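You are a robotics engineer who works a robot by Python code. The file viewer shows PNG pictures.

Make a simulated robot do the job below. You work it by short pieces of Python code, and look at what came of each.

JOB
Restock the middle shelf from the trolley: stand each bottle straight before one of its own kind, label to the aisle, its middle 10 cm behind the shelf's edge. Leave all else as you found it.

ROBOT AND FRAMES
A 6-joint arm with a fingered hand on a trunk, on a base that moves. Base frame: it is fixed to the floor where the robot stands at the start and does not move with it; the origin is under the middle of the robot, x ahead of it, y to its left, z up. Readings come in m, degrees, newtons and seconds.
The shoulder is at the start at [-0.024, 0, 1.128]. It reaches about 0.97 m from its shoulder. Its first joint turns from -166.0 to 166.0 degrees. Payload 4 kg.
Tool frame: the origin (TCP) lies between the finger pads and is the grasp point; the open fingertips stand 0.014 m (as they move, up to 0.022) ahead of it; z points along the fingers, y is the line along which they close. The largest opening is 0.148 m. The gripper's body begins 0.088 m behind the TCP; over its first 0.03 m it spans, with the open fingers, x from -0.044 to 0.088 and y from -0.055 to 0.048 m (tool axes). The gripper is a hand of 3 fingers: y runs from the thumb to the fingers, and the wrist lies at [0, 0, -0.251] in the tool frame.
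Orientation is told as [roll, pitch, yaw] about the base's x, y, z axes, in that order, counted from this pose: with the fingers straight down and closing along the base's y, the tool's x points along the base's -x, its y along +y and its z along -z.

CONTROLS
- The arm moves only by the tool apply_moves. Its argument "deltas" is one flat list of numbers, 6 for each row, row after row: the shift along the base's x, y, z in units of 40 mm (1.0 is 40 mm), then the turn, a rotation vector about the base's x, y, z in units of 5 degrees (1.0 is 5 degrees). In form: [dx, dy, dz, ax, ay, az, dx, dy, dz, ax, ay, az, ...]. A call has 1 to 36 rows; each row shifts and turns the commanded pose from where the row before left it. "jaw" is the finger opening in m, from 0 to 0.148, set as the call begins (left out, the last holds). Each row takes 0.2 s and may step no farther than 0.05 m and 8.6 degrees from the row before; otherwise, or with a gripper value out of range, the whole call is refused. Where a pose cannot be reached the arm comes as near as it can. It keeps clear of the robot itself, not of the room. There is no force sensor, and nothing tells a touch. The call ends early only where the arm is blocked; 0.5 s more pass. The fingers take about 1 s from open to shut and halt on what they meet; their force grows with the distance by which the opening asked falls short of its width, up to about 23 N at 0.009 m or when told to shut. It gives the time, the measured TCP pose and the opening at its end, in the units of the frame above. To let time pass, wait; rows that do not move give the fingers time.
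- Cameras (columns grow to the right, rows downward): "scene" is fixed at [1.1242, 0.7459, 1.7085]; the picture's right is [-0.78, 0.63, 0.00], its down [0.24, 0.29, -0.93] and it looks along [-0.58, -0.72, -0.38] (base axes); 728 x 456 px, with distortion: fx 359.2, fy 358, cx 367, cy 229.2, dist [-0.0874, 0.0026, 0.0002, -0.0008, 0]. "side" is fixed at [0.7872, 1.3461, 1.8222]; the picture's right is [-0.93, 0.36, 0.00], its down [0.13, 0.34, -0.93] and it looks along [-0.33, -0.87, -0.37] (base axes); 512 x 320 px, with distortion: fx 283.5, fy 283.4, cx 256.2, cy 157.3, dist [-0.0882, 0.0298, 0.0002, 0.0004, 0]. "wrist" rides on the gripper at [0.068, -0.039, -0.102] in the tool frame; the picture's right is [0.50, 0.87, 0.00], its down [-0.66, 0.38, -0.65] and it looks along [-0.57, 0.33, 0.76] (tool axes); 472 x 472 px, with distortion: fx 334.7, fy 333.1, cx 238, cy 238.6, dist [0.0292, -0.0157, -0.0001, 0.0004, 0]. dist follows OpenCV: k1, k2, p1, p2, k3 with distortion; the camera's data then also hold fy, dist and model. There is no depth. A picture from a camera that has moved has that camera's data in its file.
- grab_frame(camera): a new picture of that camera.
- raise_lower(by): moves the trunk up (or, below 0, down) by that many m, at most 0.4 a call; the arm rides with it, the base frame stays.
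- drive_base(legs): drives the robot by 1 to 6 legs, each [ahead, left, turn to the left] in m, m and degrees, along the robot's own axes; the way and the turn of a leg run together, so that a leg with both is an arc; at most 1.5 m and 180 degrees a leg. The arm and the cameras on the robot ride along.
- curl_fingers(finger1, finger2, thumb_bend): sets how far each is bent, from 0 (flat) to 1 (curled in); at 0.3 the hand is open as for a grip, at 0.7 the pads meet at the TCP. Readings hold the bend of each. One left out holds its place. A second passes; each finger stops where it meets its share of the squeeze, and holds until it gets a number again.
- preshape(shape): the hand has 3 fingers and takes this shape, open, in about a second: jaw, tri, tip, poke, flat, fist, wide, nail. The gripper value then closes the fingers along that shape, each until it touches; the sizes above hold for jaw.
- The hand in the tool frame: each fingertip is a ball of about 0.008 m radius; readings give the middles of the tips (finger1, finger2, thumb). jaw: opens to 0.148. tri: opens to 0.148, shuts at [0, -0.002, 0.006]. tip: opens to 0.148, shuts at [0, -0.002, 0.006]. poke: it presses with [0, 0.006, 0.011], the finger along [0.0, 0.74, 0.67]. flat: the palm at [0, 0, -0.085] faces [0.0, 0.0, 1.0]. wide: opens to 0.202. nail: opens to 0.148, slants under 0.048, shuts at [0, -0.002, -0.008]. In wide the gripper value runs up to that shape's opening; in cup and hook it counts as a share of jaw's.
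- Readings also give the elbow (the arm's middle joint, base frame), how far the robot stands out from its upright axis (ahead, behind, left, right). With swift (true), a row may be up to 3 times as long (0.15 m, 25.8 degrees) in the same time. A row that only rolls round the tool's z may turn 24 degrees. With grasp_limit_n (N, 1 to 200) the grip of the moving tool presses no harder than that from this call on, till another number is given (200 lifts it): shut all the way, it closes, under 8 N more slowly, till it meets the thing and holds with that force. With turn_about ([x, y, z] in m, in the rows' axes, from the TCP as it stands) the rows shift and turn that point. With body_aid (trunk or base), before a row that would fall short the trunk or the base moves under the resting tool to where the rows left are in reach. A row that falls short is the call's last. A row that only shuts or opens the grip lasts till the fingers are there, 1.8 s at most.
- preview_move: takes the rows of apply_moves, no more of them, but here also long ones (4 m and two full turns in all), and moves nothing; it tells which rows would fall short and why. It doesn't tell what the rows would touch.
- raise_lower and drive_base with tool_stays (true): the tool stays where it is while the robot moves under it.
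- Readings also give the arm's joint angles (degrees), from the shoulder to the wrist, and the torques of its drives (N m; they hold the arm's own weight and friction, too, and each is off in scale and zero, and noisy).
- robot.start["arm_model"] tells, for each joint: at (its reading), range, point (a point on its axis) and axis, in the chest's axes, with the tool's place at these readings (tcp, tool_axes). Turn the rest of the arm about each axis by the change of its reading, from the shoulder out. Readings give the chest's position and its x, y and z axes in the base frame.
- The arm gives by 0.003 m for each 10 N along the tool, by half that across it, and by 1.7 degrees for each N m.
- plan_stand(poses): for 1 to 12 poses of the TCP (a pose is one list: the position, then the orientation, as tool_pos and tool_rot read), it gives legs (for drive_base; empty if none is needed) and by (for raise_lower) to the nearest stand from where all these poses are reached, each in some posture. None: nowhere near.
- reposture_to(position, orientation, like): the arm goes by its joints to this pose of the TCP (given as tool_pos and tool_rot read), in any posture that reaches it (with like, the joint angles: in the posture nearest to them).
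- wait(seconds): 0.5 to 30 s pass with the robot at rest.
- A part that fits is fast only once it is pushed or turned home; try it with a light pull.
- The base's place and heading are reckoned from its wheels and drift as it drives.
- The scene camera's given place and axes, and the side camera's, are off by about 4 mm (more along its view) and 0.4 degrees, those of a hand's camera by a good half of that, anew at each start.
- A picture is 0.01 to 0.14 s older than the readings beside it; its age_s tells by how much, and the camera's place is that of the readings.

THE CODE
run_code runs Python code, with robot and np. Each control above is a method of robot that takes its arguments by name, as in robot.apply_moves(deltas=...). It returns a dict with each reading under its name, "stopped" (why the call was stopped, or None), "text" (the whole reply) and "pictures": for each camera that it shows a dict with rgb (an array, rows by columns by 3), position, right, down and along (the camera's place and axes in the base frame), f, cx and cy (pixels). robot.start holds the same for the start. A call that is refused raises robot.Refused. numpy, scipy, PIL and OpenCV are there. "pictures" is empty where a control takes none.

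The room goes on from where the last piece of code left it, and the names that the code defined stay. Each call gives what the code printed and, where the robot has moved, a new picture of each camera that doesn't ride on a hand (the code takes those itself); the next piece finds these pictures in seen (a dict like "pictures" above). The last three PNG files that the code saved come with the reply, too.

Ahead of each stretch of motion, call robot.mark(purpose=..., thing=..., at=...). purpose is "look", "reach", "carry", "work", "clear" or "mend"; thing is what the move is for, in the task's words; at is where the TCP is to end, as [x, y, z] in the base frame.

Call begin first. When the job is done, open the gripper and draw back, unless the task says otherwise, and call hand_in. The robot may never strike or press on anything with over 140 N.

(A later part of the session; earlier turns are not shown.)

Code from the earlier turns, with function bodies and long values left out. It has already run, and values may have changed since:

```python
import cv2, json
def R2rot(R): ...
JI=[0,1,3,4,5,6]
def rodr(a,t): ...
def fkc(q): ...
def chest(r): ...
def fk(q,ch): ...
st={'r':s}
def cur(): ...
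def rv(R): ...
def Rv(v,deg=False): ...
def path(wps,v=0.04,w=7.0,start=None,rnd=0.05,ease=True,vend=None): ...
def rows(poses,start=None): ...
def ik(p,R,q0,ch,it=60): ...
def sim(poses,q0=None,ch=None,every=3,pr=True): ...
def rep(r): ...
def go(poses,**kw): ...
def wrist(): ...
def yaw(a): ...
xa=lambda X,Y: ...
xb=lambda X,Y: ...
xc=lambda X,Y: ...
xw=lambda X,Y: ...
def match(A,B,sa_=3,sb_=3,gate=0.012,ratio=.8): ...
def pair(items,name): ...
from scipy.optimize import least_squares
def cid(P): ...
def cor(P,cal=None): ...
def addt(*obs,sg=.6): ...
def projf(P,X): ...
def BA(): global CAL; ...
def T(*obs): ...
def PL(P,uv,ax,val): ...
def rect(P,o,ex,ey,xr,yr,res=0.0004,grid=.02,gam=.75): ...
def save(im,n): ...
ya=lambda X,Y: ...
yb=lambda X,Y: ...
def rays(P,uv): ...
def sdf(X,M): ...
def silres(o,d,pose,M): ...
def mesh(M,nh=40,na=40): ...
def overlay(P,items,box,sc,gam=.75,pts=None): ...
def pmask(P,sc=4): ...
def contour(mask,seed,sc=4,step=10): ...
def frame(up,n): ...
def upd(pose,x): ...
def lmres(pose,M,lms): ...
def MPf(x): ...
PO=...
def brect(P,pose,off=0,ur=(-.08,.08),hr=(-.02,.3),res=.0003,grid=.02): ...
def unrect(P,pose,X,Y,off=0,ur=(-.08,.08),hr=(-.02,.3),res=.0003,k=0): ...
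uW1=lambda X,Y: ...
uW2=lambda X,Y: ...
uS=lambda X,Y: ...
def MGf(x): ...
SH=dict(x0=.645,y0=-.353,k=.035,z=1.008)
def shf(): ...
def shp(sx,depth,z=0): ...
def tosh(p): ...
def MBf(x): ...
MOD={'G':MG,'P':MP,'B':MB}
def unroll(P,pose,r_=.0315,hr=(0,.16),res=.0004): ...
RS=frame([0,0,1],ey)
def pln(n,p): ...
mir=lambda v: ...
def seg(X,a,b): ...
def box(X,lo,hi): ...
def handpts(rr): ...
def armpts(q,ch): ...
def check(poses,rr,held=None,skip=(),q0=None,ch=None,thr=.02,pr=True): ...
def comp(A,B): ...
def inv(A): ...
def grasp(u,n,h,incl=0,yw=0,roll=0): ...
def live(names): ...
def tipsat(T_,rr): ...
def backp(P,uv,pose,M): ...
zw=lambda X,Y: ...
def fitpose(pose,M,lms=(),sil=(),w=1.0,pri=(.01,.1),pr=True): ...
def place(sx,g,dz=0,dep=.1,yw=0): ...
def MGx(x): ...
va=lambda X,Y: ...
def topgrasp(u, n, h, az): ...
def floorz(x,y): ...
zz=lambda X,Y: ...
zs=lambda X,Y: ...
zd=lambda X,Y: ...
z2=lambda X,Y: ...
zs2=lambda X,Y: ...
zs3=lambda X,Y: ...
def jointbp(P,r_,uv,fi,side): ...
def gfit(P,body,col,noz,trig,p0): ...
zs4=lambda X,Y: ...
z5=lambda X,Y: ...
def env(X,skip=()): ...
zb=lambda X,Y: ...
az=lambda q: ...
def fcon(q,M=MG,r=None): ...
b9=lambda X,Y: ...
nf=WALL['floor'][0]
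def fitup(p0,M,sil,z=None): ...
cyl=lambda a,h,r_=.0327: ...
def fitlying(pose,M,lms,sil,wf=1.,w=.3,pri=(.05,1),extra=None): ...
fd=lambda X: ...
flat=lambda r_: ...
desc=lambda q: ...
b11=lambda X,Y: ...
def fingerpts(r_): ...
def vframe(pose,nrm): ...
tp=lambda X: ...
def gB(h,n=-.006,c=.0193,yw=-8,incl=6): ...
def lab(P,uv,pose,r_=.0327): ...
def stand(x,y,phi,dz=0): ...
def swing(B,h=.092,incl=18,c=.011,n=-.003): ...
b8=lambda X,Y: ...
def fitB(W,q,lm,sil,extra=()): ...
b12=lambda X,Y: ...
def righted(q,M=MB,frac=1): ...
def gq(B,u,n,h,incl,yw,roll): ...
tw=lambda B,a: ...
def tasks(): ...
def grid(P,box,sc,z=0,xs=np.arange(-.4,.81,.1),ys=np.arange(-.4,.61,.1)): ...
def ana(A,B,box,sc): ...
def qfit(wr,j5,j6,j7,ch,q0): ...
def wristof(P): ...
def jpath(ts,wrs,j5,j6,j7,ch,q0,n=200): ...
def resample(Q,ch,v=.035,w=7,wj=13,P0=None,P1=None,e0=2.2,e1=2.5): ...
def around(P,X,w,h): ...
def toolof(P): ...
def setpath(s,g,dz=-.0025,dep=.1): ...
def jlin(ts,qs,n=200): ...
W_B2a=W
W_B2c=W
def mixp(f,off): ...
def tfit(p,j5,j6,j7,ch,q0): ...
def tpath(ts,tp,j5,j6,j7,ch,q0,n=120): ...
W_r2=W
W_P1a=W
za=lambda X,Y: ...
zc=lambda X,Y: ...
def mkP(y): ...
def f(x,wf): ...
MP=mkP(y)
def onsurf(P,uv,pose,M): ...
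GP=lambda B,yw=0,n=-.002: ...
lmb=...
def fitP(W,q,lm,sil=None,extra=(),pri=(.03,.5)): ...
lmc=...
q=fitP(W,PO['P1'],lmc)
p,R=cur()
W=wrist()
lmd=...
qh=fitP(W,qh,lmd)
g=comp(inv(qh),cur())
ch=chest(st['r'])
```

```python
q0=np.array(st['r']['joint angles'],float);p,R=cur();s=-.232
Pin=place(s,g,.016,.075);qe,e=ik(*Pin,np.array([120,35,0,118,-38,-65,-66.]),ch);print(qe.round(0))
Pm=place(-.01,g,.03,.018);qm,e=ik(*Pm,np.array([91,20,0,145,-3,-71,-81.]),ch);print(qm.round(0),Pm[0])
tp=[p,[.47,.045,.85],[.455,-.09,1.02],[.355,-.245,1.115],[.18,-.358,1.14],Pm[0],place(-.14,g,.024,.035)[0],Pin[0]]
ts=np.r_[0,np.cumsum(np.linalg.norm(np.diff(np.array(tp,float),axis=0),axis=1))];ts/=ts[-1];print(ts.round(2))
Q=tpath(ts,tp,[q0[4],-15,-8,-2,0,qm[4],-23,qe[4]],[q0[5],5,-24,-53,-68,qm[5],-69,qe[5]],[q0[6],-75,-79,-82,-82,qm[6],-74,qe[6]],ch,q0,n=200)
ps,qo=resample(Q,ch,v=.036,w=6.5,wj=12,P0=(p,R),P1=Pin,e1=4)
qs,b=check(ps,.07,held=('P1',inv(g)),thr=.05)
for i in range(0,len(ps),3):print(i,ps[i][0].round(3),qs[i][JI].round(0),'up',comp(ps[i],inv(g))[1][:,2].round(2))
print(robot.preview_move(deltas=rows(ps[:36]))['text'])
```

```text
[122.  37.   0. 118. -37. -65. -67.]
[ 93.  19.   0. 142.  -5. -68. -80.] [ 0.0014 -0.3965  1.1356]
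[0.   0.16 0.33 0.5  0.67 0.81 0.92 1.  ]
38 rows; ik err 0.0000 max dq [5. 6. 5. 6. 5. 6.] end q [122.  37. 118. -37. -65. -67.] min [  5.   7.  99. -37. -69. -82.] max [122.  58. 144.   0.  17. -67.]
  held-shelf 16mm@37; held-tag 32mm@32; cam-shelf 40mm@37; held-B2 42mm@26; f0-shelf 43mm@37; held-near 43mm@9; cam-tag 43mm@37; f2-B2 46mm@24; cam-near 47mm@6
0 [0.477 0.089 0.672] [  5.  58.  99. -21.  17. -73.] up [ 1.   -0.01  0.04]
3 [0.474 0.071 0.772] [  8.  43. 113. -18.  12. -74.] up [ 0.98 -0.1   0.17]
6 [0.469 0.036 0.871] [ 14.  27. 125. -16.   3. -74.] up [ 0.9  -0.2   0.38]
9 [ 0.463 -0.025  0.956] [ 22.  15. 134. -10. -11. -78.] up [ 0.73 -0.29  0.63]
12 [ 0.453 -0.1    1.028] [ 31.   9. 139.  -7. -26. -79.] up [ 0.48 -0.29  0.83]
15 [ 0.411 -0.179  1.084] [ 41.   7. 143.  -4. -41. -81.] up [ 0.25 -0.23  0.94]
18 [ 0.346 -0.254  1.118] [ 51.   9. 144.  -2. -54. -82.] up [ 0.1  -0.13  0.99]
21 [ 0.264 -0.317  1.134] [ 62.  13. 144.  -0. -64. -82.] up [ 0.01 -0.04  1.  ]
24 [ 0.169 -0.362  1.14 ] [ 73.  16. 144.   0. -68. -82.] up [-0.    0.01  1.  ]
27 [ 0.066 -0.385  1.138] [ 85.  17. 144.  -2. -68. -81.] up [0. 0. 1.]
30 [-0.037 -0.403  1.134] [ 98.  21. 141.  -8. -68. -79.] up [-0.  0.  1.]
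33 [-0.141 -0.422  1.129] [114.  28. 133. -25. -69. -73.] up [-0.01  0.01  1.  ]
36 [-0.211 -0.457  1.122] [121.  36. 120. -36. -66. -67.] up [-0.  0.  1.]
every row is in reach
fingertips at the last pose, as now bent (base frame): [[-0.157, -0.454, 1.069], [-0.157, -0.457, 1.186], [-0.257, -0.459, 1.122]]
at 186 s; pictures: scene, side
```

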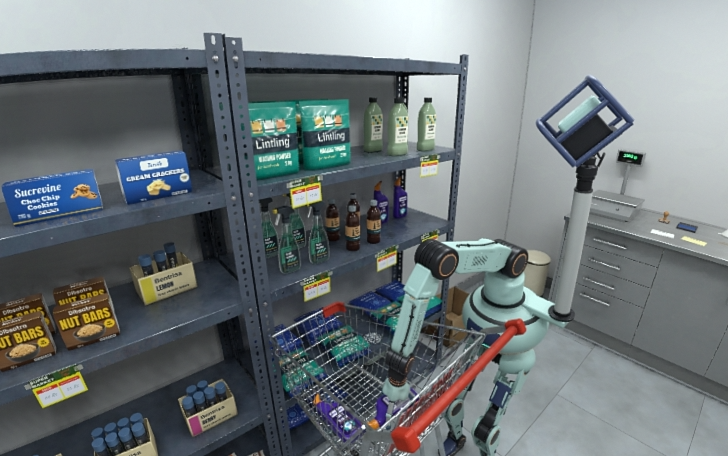

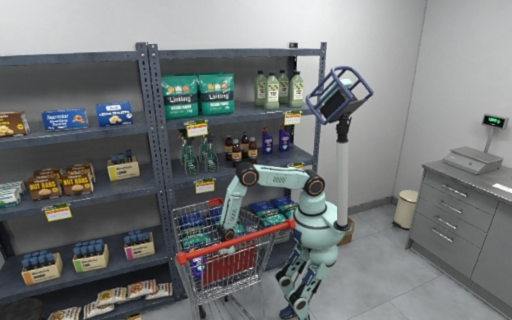

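```python
TPs=np.array([fk(q_,ch)[0] for q_ in Q]);k=int(np.argmin(np.abs(TPs[:,1]+.165)));QP1=Q
ps,qo=resample(Q[:k+1],ch,v=.036,w=6.5,wj=12,P0=(p,R))
go(ps);print(st['r']['fingertips'],st['r']['joint torques'])
W=wrist();W_P1e=W;qh=comp(cur(),inv(g));save(overlay(W,[(qh,MP)]+live(['G1','G2','B1']),(0,0,472,472),2.5),'a.png')
```

```text
{'stopped': None, 'clock': 189.8, 'tool_pos': [0.4202, -0.1645, 1.0748], 'tool_rot': [3.3, -63.3, -41.2], 'finger_gap': 0.0982, 'bend': [0.37, 0.34, 0.36], 'joint angles': [39.5, 7.2, 0.0, 141.9, -5.7, -38.4, -80.3]}
err [-0.0008 -0.0006  0.0004] [0.07 0.11 0.32]
[[0.0562, 0.0383, 0.0087], [-0.0617, 0.0423, 0.0059], [0.0005, -0.0594, 0.0122]] [1.51, -14.27, -0.44, -6.89, 0.11, -1.93, -0.02]
at 190 s; pictures: scene, side, a.png
```

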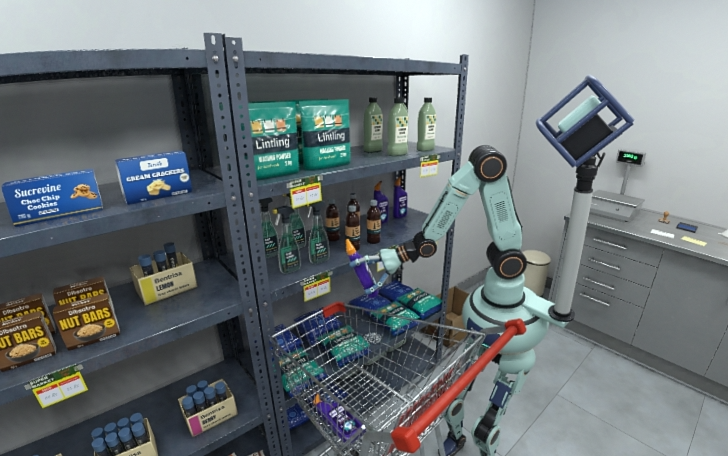

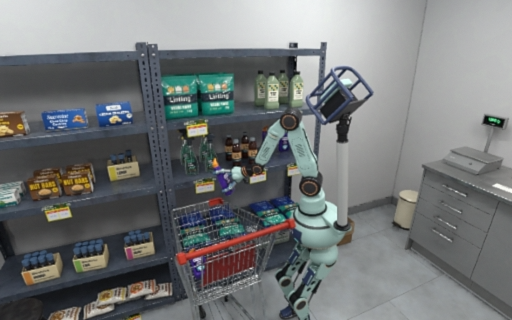

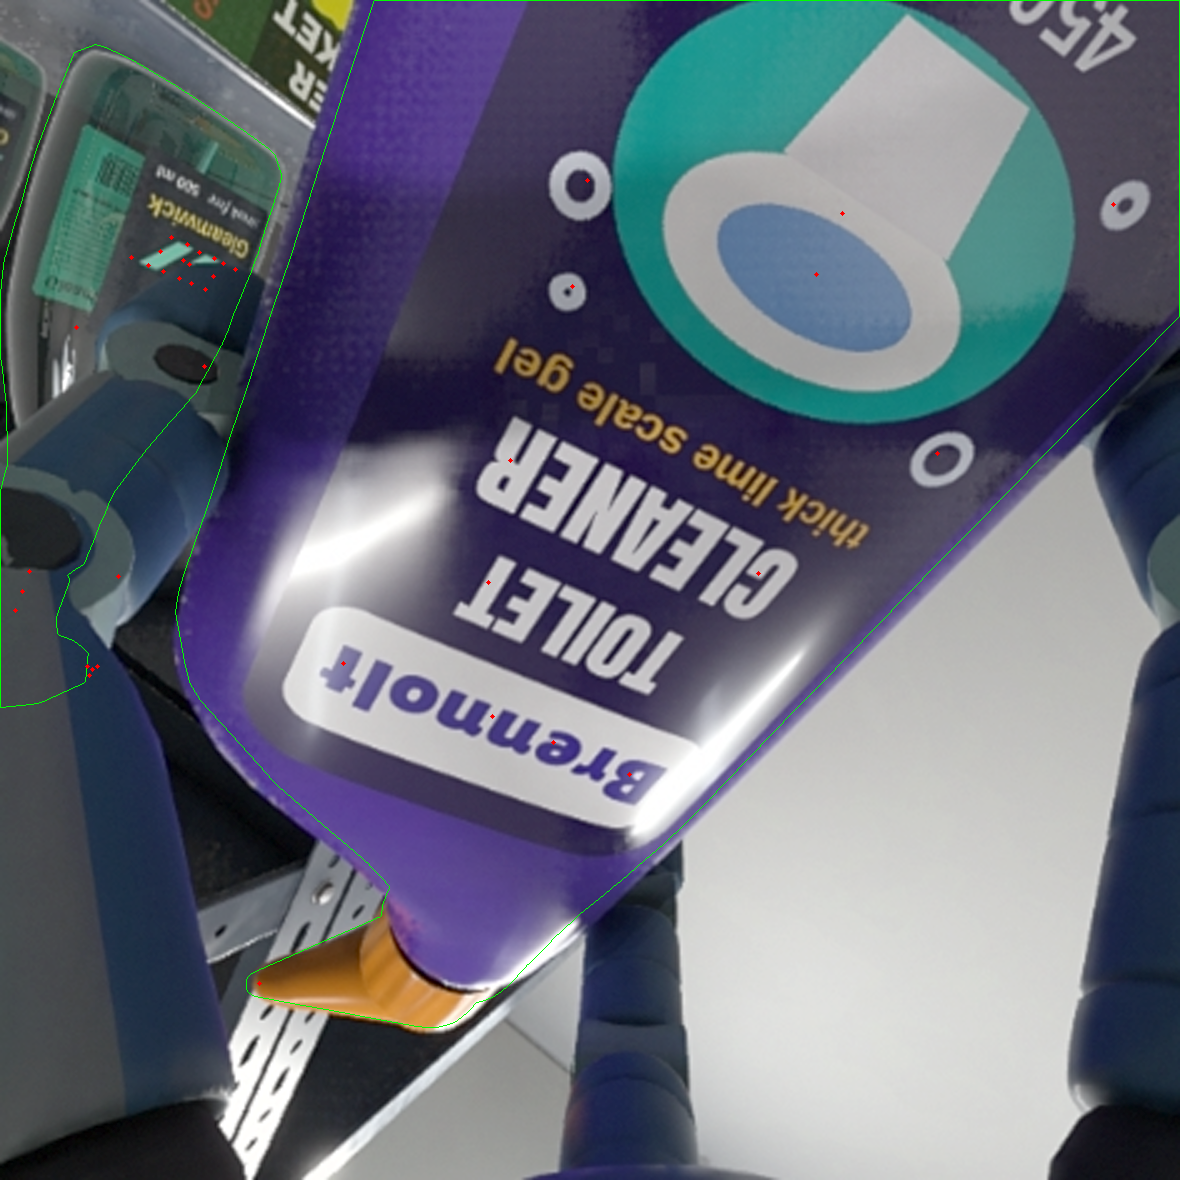

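```python
p,R=cur()
ps,qo=resample(Q[k:],ch,v=.036,w=6.5,wj=12,P0=(p,R),P1=Pin,e1=4)
qs,b=check(ps,.07,held=('P1',inv(g)),thr=.045);assert min(v[0] for v in b.values())>.012
go(ps);print(st['r']['fingertips'],st['r']['joint torques'])
W=wrist();W_P1f=W;qh=comp(cur(),inv(g));print(tosh(qh[0]));desc(qh)
S1=robot.grab_frame(camera='scene')['pictures']['scene'];S2=robot.grab_frame(camera='side')['pictures']['side']
it=[(qh,MP)]+live(['B2','p1','p2']);nl=lambda it:[(a,{k:v for k,v in m.items() if k!='L'}) for a,m in it]
bx=around(S1,qh[0]+[0.1,-.05,.1],45,45);bx2=around(S2,qh[0]+[0.1,-.05,.1],30,30)
save(np.hstack([overlay(S1,nl(it),bx,10),overlay(S2,nl(it),bx2,15)]),'b.png');save(overlay(W,it,(0,0,472,472),2.5,gam=.6),'a.png')
```

```text
23 rows; ik err 0.0000 max dq [5. 3. 5. 6. 4. 2.] end q [122.  37. 118. -37. -65. -67.] min [ 41.   7. 118. -37. -69. -82.] max [122.  37. 144.  -0. -41. -67.]
  held-shelf 16mm@22; held-tag 32mm@17; cam-shelf 40mm@22; held-B2 41mm@11; f0-shelf 43mm@22; cam-tag 43mm@22
{'stopped': None, 'clock': 194.8, 'tool_pos': [-0.219, -0.4616, 1.1216], 'tool_rot': [13.7, -85.9, -102.8], 'finger_gap': 0.0991, 'bend': [0.36, 0.34, 0.36], 'joint angles': [121.7, 36.6, 0.0, 118.4, -36.6, -65.5, -66.9]}
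err [-0.0006 -0.0004 -0.    ] [-0.01 -0.24 -0.43]
[[0.0592, 0.0385, 0.009], [-0.0617, 0.0423, 0.0059], [0.0005, -0.0594, 0.0122]] [2.94, -21.18, -0.54, -7.31, 0.88, -2.12, -0.05]
[-0.2322  0.0753  0.016 ]
base [-0.2294 -0.461   1.025 ] up [-0.004  0.     1.   ] u [-1.    -0.027 -0.004] n [-0.027  1.    -0.   ]
at 195 s; pictures: scene, side, b.png, a.png
```

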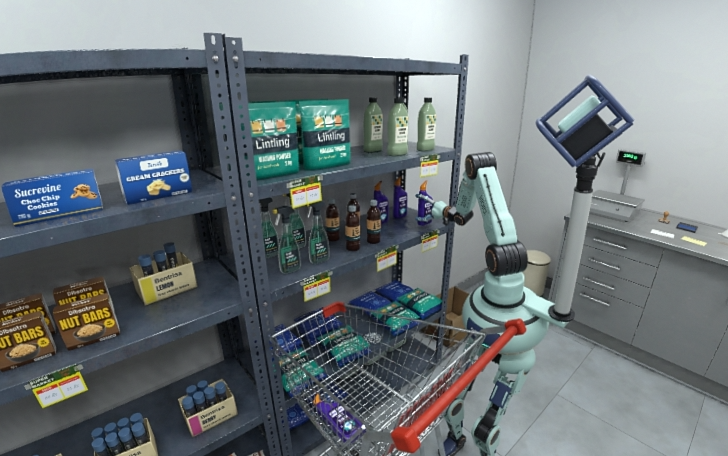

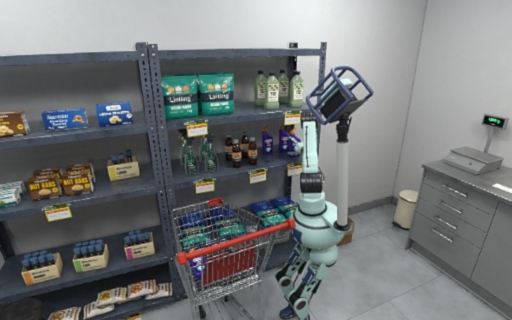

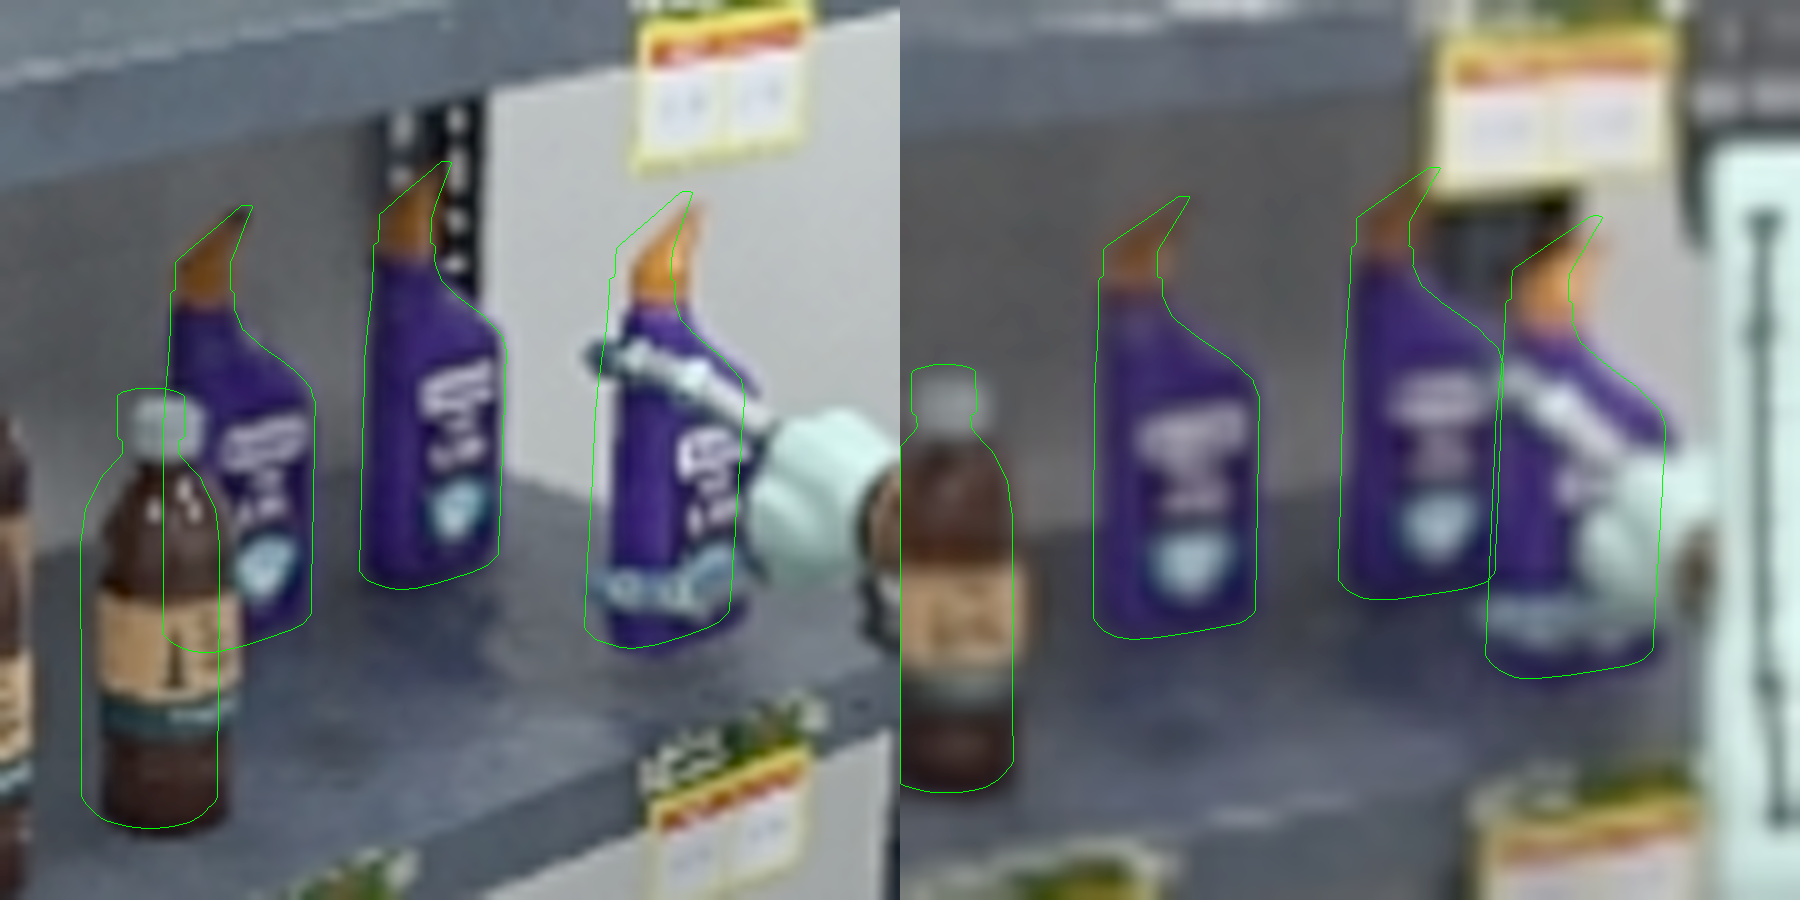

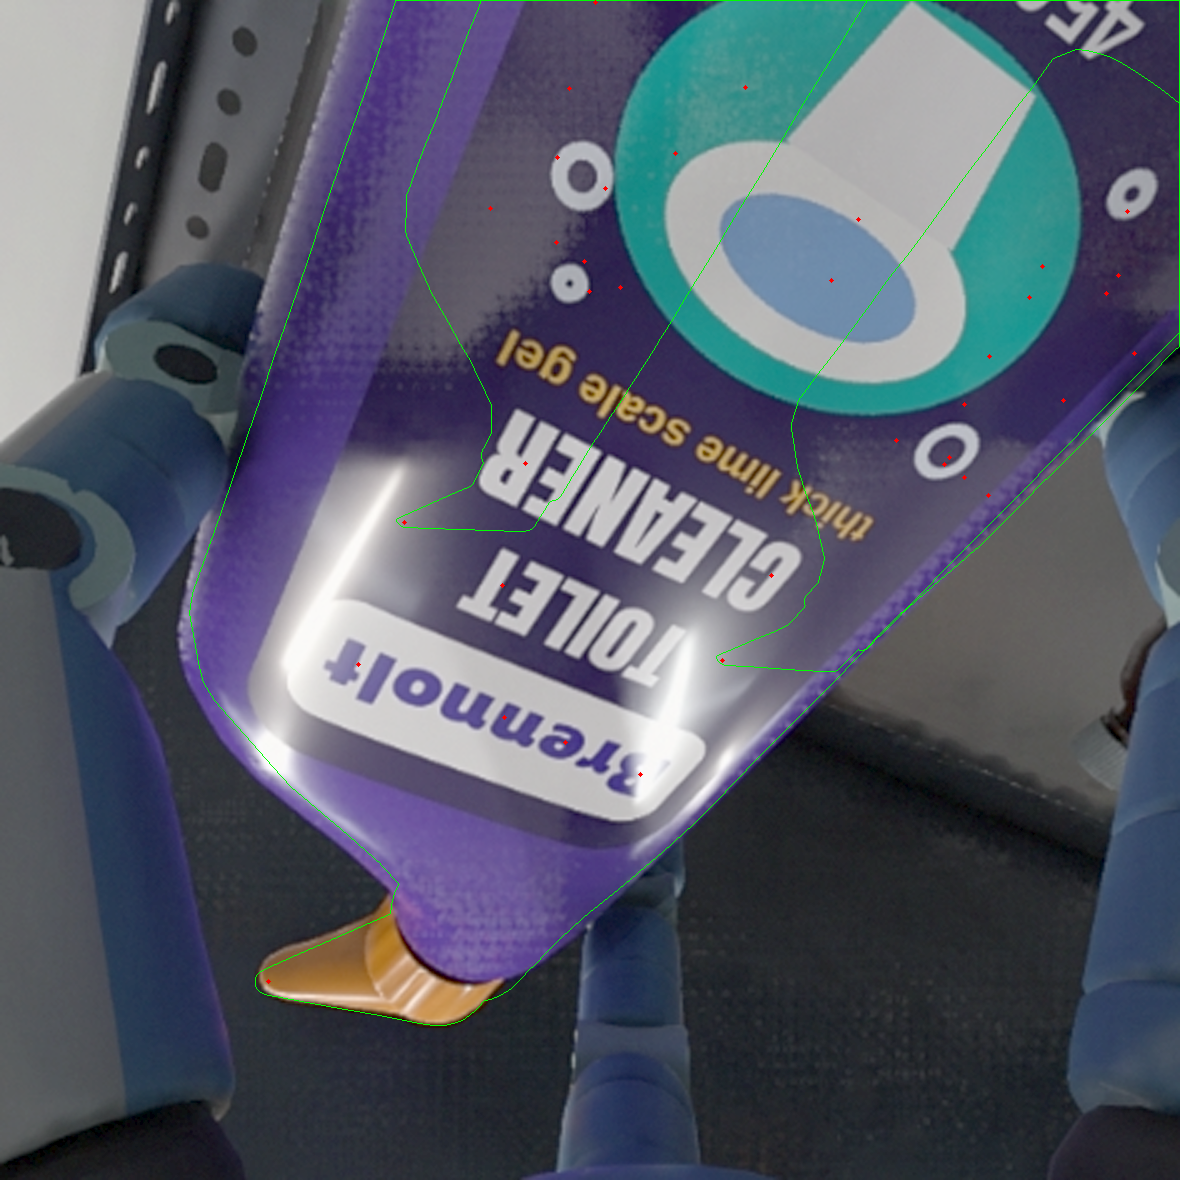

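```python
def rect(P,sr,dr,res=.001,z=0):
    ss=np.arange(sr[0],sr[1],-res if sr[0]>sr[1] else res);dd=np.arange(dr[0],dr[1],-res);o,ex,ey=shf()
    X=o+ss[None,:,None]*ex-dd[:,None,None]*ey+np.array([0,0,SH['z']+z]);uv=projf(cor(P),X).astype(np.float32)
    im=cv2.remap(P['rgb'],uv[...,0],uv[...,1],cv2.INTER_CUBIC);return im,ss,dd
def avgpic(cam,n=6):
    L=[robot.grab_frame(camera=cam)['pictures'][cam] for _ in range(n)];P=dict(L[0]);P['rgb']=np.mean([l['rgb'] for l in L],0).round().astype(np.uint8);return P
ims=[]
for P in(S1,S2):
    im,ss,dd=rect(P,(.66,-.4),(.32,-.06),.0008);im=((im/255.)**.7*255).astype(np.uint8).copy()
    for d_ in(0,.1):
        Y=int(np.argmin(abs(dd-d_)));im[Y,::6]=(255,255,0)
    for k_ in('G1','G2','B1','B2','b1','b2','p1','p2','g1','g2'):
        t=tosh(PO[k_][0]);V=mesh(MOD[k_[0].upper()])[0]@PO[k_][1].T+PO[k_][0];pts=np.array([[(.66-tosh(v)[0])/.0008,(.32-tosh(v)[1])/.0008] for v in V]).round().astype(np.int32);cv2.polylines(im,[pts],True,(0,255,0),1)
    ims.append(im)
save(np.vstack(ims),'a.png')
```

```text
at 195 s; pictures: a.png
```

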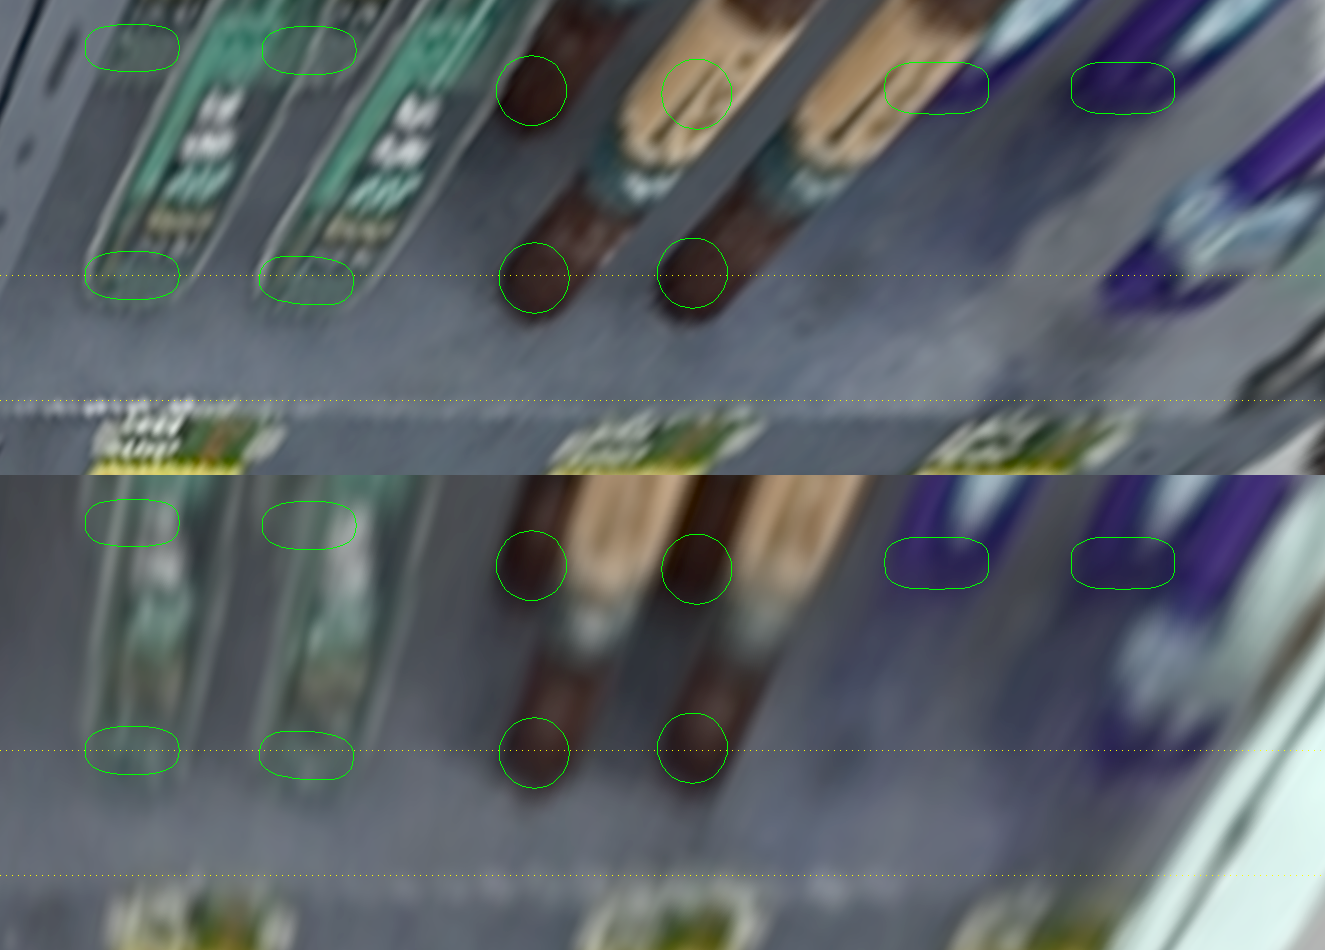

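```python
def shiftfit(X,obs):
    f=lambda d:np.concatenate([(projf(cor(P),X+[d[0],d[1],0])-projf(cor(P),X)-np.array(o))*w for P,o,w in obs])
    so=least_squares(f,[0,0],x_scale=.001);return so.x.round(4),so.fun.round(2)
print('held',shiftfit(qh[0]+[0,0,.1],[(S1,(2.0,.9),1),(S2,(.9,.6),1)]))
print('p2',shiftfit(PO['p2'][0]+[0,0,.1],[(S1,(.25-1.8,0-.8),1),(S2,(.45-.85,.2-.55),1)]))
print('p1',shiftfit(PO['p1'][0]+[0,0,.1],[(S1,(.3-1.6,.1-.7),1),(S2,(.45-.85,.3-.55),1)]))
q=fitP(W_r2,PO['p1'],dict(B=(163,96),t=(58,37),e=(131,75),name=(112,65)),sil=[(312,5),(270,130),(235,230),(205,295),(172,335),(22,90),(55,155)],pri=(.05,.02));print(tosh(q[0]))
save(overlay(W_r2,[(q,MP)],(0,0,200,200),5,gam=.6),'a.png')
```

```text
held (array([0.0017, 0.016 ]), array([ 0.05, -0.09, -0.08,  0.05]))
p2 (array([-0.0031, -0.0152]), array([ 0.08,  0.08, -0.09, -0.21]))
p1 (array([-0.0008, -0.0112]), array([ 0.05,  0.07, -0.06, -0.17]))
shift [-0.0007 -0.001   0.0002] turn [-0.3  0.3  0.3] rms 1.00
base [-0.0829 -0.648   1.0114] up [0.023 0.01  1.   ] u [-0.999 -0.046  0.024] n [-0.046  0.999 -0.009]
[-0.0923  0.2674  0.0024]
at 195 s; pictures: a.png
```

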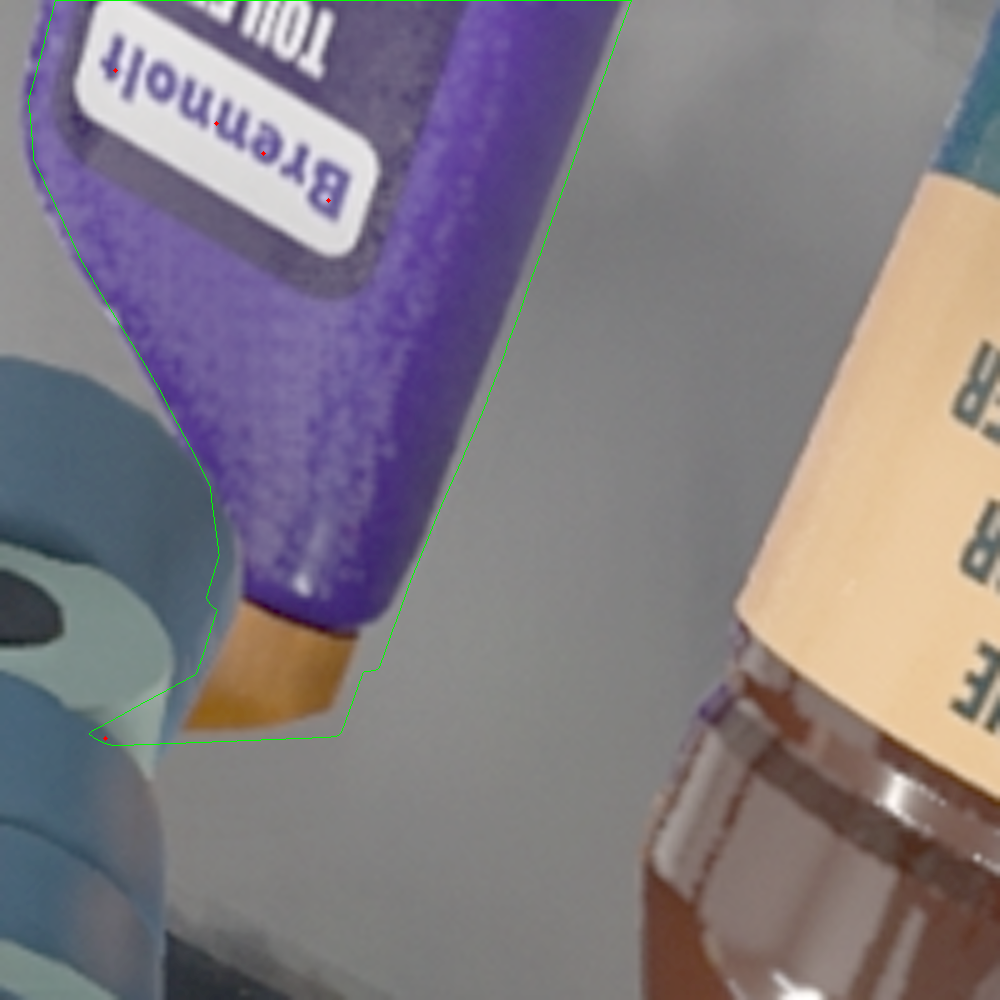

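```python
PO['p2']=(shp(-.2405,.265),RS);PO['p1']=(shp(-.090,.264),RS)
lmf=dict(B=(637,775),t=(345,662),e=(560,742),R=(507,458),C=(764,574),bub1=(582,176),bub2=(569,283),bub3=(1132,194),bub4=(946,451),bowl=(817,268),tip=(262,980))
qh=fitP(W_P1f,qh,lmf);g=comp(inv(qh),cur());print(g[0],g[1].round(3))
ps=path([place(-.2395,g,.007,.102),place(-.2395,g,-.0035,.104)],v=.02,rnd=.008,vend=6)
qs,b=check(ps,.07,held=('P1',inv(g)),thr=.03)
go(ps);print(st['r']['fingertips'],st['r']['joint torques'])
W=wrist();qh=comp(cur(),inv(g));print(tosh(qh[0]));desc(qh)
save(overlay(W,[(qh,MP)],(0,0,472,472),2.5,gam=.6),'a.png')
```

```text
shift [-0.  0. -0.] turn [ 0.  0. -0.] rms 0.23
base [-0.2321 -0.4586  1.0241] up [ 0.002 -0.009  1.   ] u [-1.    -0.024  0.002] n [-0.024  1.     0.009]
[-0.0128  0.0025  0.0976] [[-0.019 -1.     0.008]
 [-0.061  0.009  0.998]
 [-0.998  0.019 -0.061]]
5 rows; ik err 0.0000 max dq [1. 2. 2. 0. 0. 0.] end q [120.  42. 112. -36. -65. -67.] min [120.  37. 112. -37. -65. -67.] max [121.  42. 117. -36. -64. -66.]
  held-shelf -4mm@4; cam-shelf 12mm@4; cam-tag 18mm@4; f0-shelf 24mm@4
{'stopped': None, 'clock': 196.3, 'tool_pos': [-0.2226, -0.4912, 1.1052], 'tool_rot': [11.2, -86.6, -99.6], 'finger_gap': 0.099, 'bend': [0.36, 0.34, 0.36], 'joint angles': [120.3, 41.6, 0.0, 112.3, -35.9, -65.1, -66.9]}
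err [0.0002 0.0007 0.0021] [-0.17  0.41  0.08]
[[0.0572, 0.0381, 0.009], [-0.0636, 0.0416, 0.0067], [0.0005, -0.0594, 0.0122]] [0.77, -15.95, -0.38, -4.18, -0.12, 0.02, 0.04]
[-0.24    0.1036 -0.0013]
base [-0.2362 -0.4895  1.0077] up [0.007 0.003 1.   ] u [-0.999 -0.036  0.007] n [-0.036  0.999 -0.003]
at 196 s; pictures: scene, side, a.png
```

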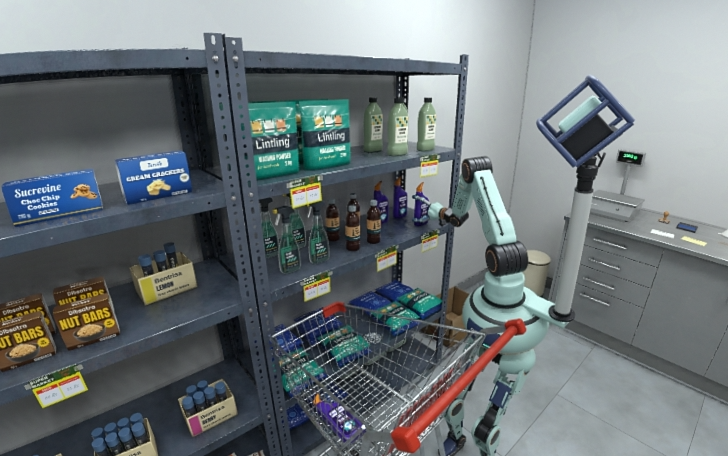

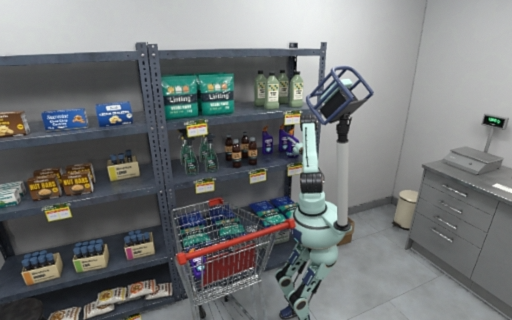

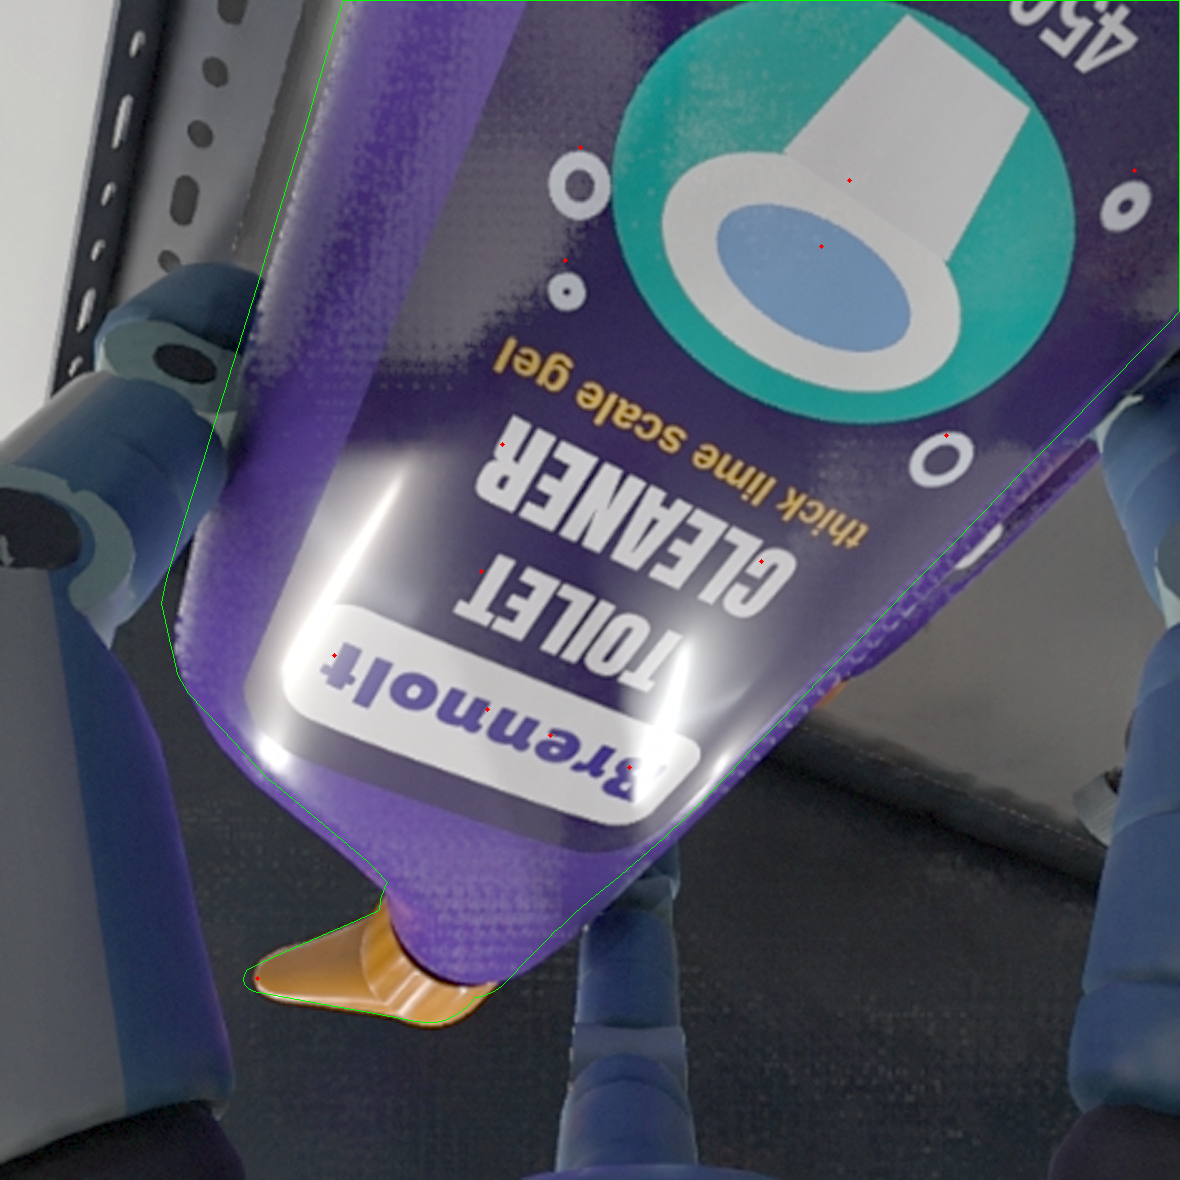

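```python
p,R=cur();PO['P1']=(shp(-.2395,.104),RS)
p1_=p+R[:,1]*.008+[0,0,.003];Pr=(p1_-R[:,2]*.085+[0,0,.015],R)
ps=[(p,R)]*2+[(p+(p1_-p)*.5,R),(p1_,R)]+path([Pr],start=(p1_,R),v=.03)
qs,b=check(ps[3:],.082,thr=.03)
robot.mark(purpose='clear',thing='purple toilet cleaner bottle',at=Pr[0].round(3).tolist())
go(ps,jaw=.148)
W=wrist();W_r3=W
it=live(['P1','B2','b2','p1','p2'])
save(overlay(W,it,(0,0,472,472),2.5,gam=.6),'a.png')
```

```text
6 rows; ik err 0.0000 max dq [2. 2. 4. 2. 2. 0.] end q [126.  33. 127. -41. -71. -69.] min [119.  33. 113. -41. -71. -69.] max [126.  41. 127. -35. -65. -67.]
  f2-P1 7mm@0; f1-P1 8mm@0; f0-P1 9mm@0; cam-shelf 17mm@0; f0-shelf 19mm@0; cam-tag 23mm@0
{'stopped': None, 'clock': 198.4, 'tool_pos': [-0.2174, -0.406, 1.1237], 'tool_rot': [12.0, -86.5, -100.3], 'finger_gap': 0.1478, 'bend': [0.3, 0.3, 0.3], 'joint angles': [126.2, 32.8, 0.0, 127.2, -40.6, -71.2, -68.9]}
err [-0.0004  0.0002 -0.0045] [ 0.09 -0.06  0.1 ]
at 198 s; pictures: scene, side, a.png
```

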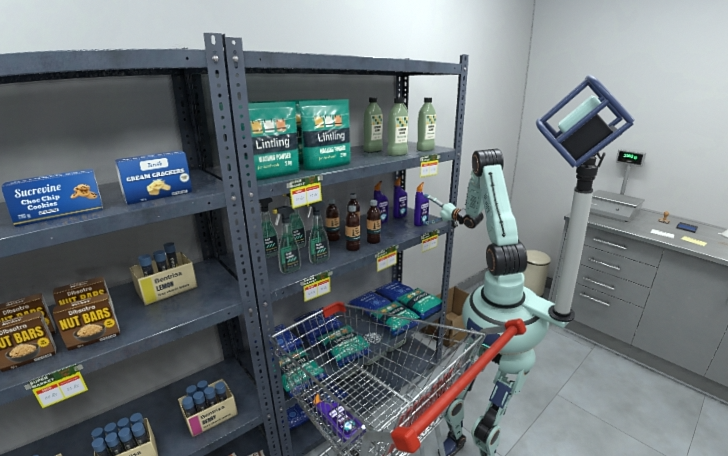

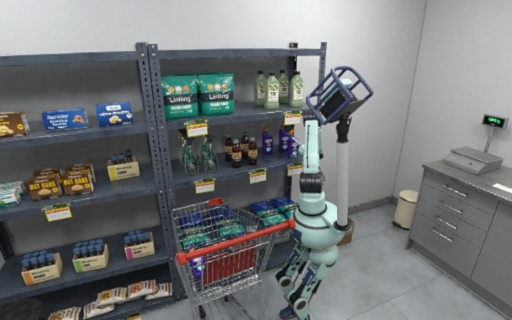

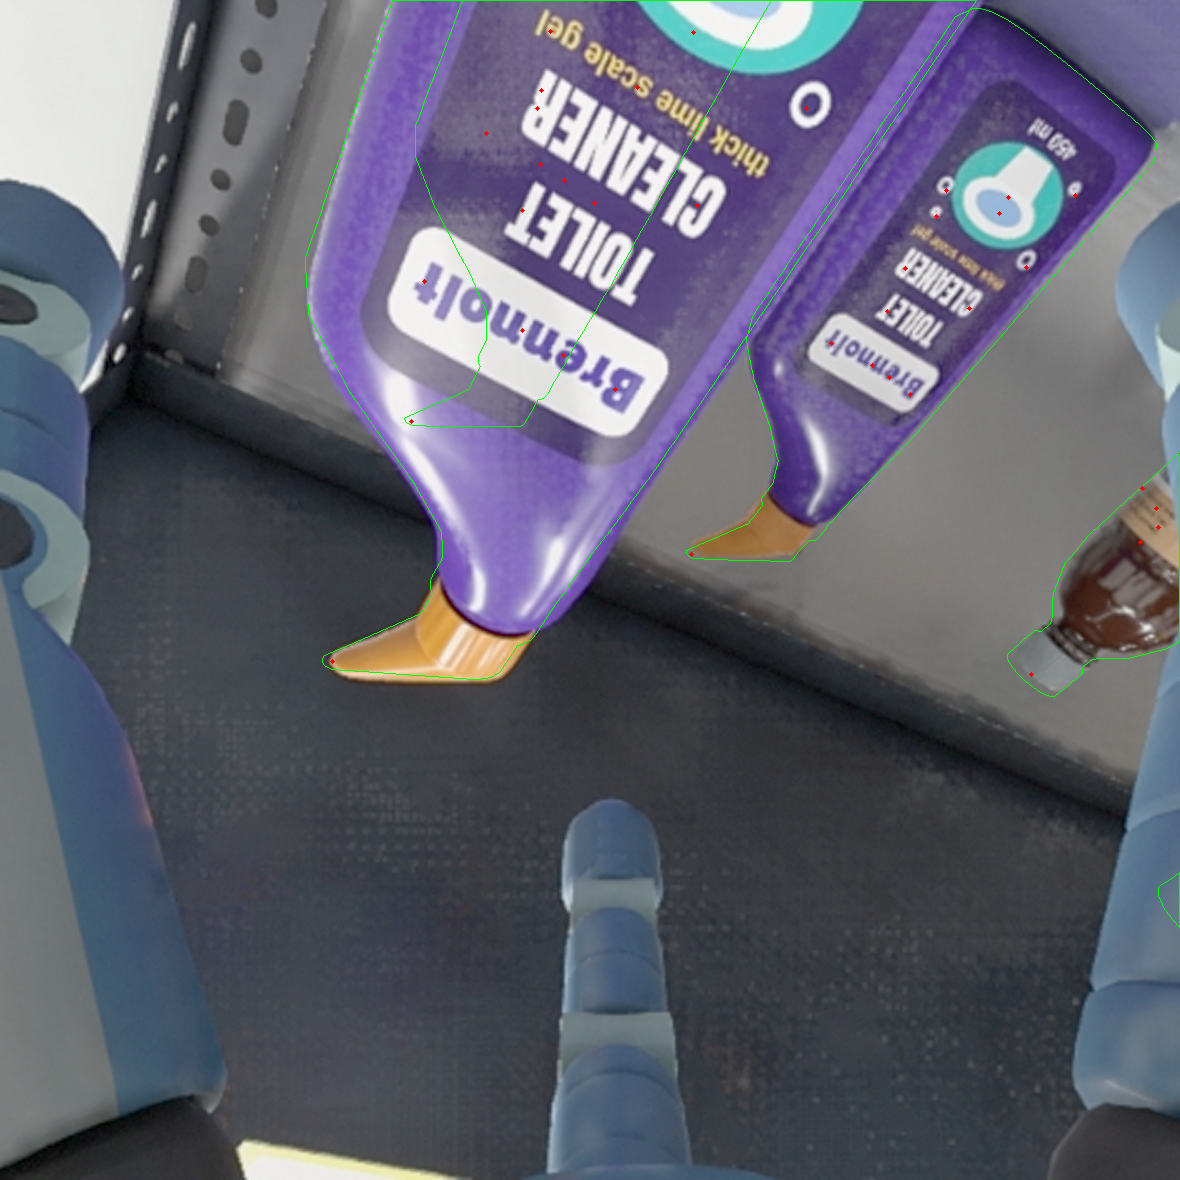

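```python
S1=seen['scene'];bx=around(S1,np.array([.63,-.04,.6]),45,40);print(bx)
lms=[('bowl',W_P1a,zw(158,646)),('bub1',W_P1a,zw(158,589)),('bub2',W_P1a,zw(125,588)),('bub3',W_P1a,zw(207,703)),('bub4',W_P1a,zw(117,686)),('bub3',W_B2a,za(94,579)),('bub1',W_B2a,za(18,330)),('bub3',W_B2c,za(45,645))]
sil=[(W_P1a,[zw(*x) for x in[(90,422),(200,458),(340,508),(362,540),(335,630),(295,725),(262,741),(120,705)]],1.),(W_B2a,[za(*x) for x in[(5,88),(180,190),(350,300),(380,350),(320,520),(250,665),(205,690),(5,605)]],1.)]
q=fitlying(PO['P2'],MP,lms,sil,w=.7,extra=lambda q,V:[(q[1][:,0]@nf)*.03,(q[1][:,2]@nf)*.08,(fd(q[0]+q[1][:,2]*.06)-.028)*.3]);desc(q);print(fd(q[0]))
save(overlay(S1,[(q,MP)],bx,10),'b.png');save(overlay(W_P1a,[(q,MP)],(0,130,200,330),5),'a.png')
PO['P2']=q;ch=chest(st['r'])
for yw in(0,4,-4):
    Tg=GP(q,yw);qq,e=ik(*Tg,np.array([-10,85,0,40,0,40,10.]),ch);print(yw,Tg[0].round(3),qq.round(0),round(e,4),np.linalg.norm(wristof(Tg)-[.003,.16,1.129]).round(3))
```

```text
(291, 376, 381, 456)
rms 0.44
base [0.6249 0.0649 0.5927] up [ 0.049 -0.993  0.103] u [-0.999 -0.05  -0.012] n [-0.017  0.103  0.995]
0.02851082486900405
0 [ 0.65  -0.031  0.601] [ 15.  93.   0.  25.  -1.  53. -17.] 0.0 0.723
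4 [ 0.65  -0.031  0.602] [ 15.  87.   0.  39.   1.  41. -19.] 0.0 0.707
-4 [ 0.649 -0.031  0.6  ] [ 15. 104.   0.   2.  -2.  69. -16.] 0.0128 0.738
at 198 s; pictures: b.png, a.png
```

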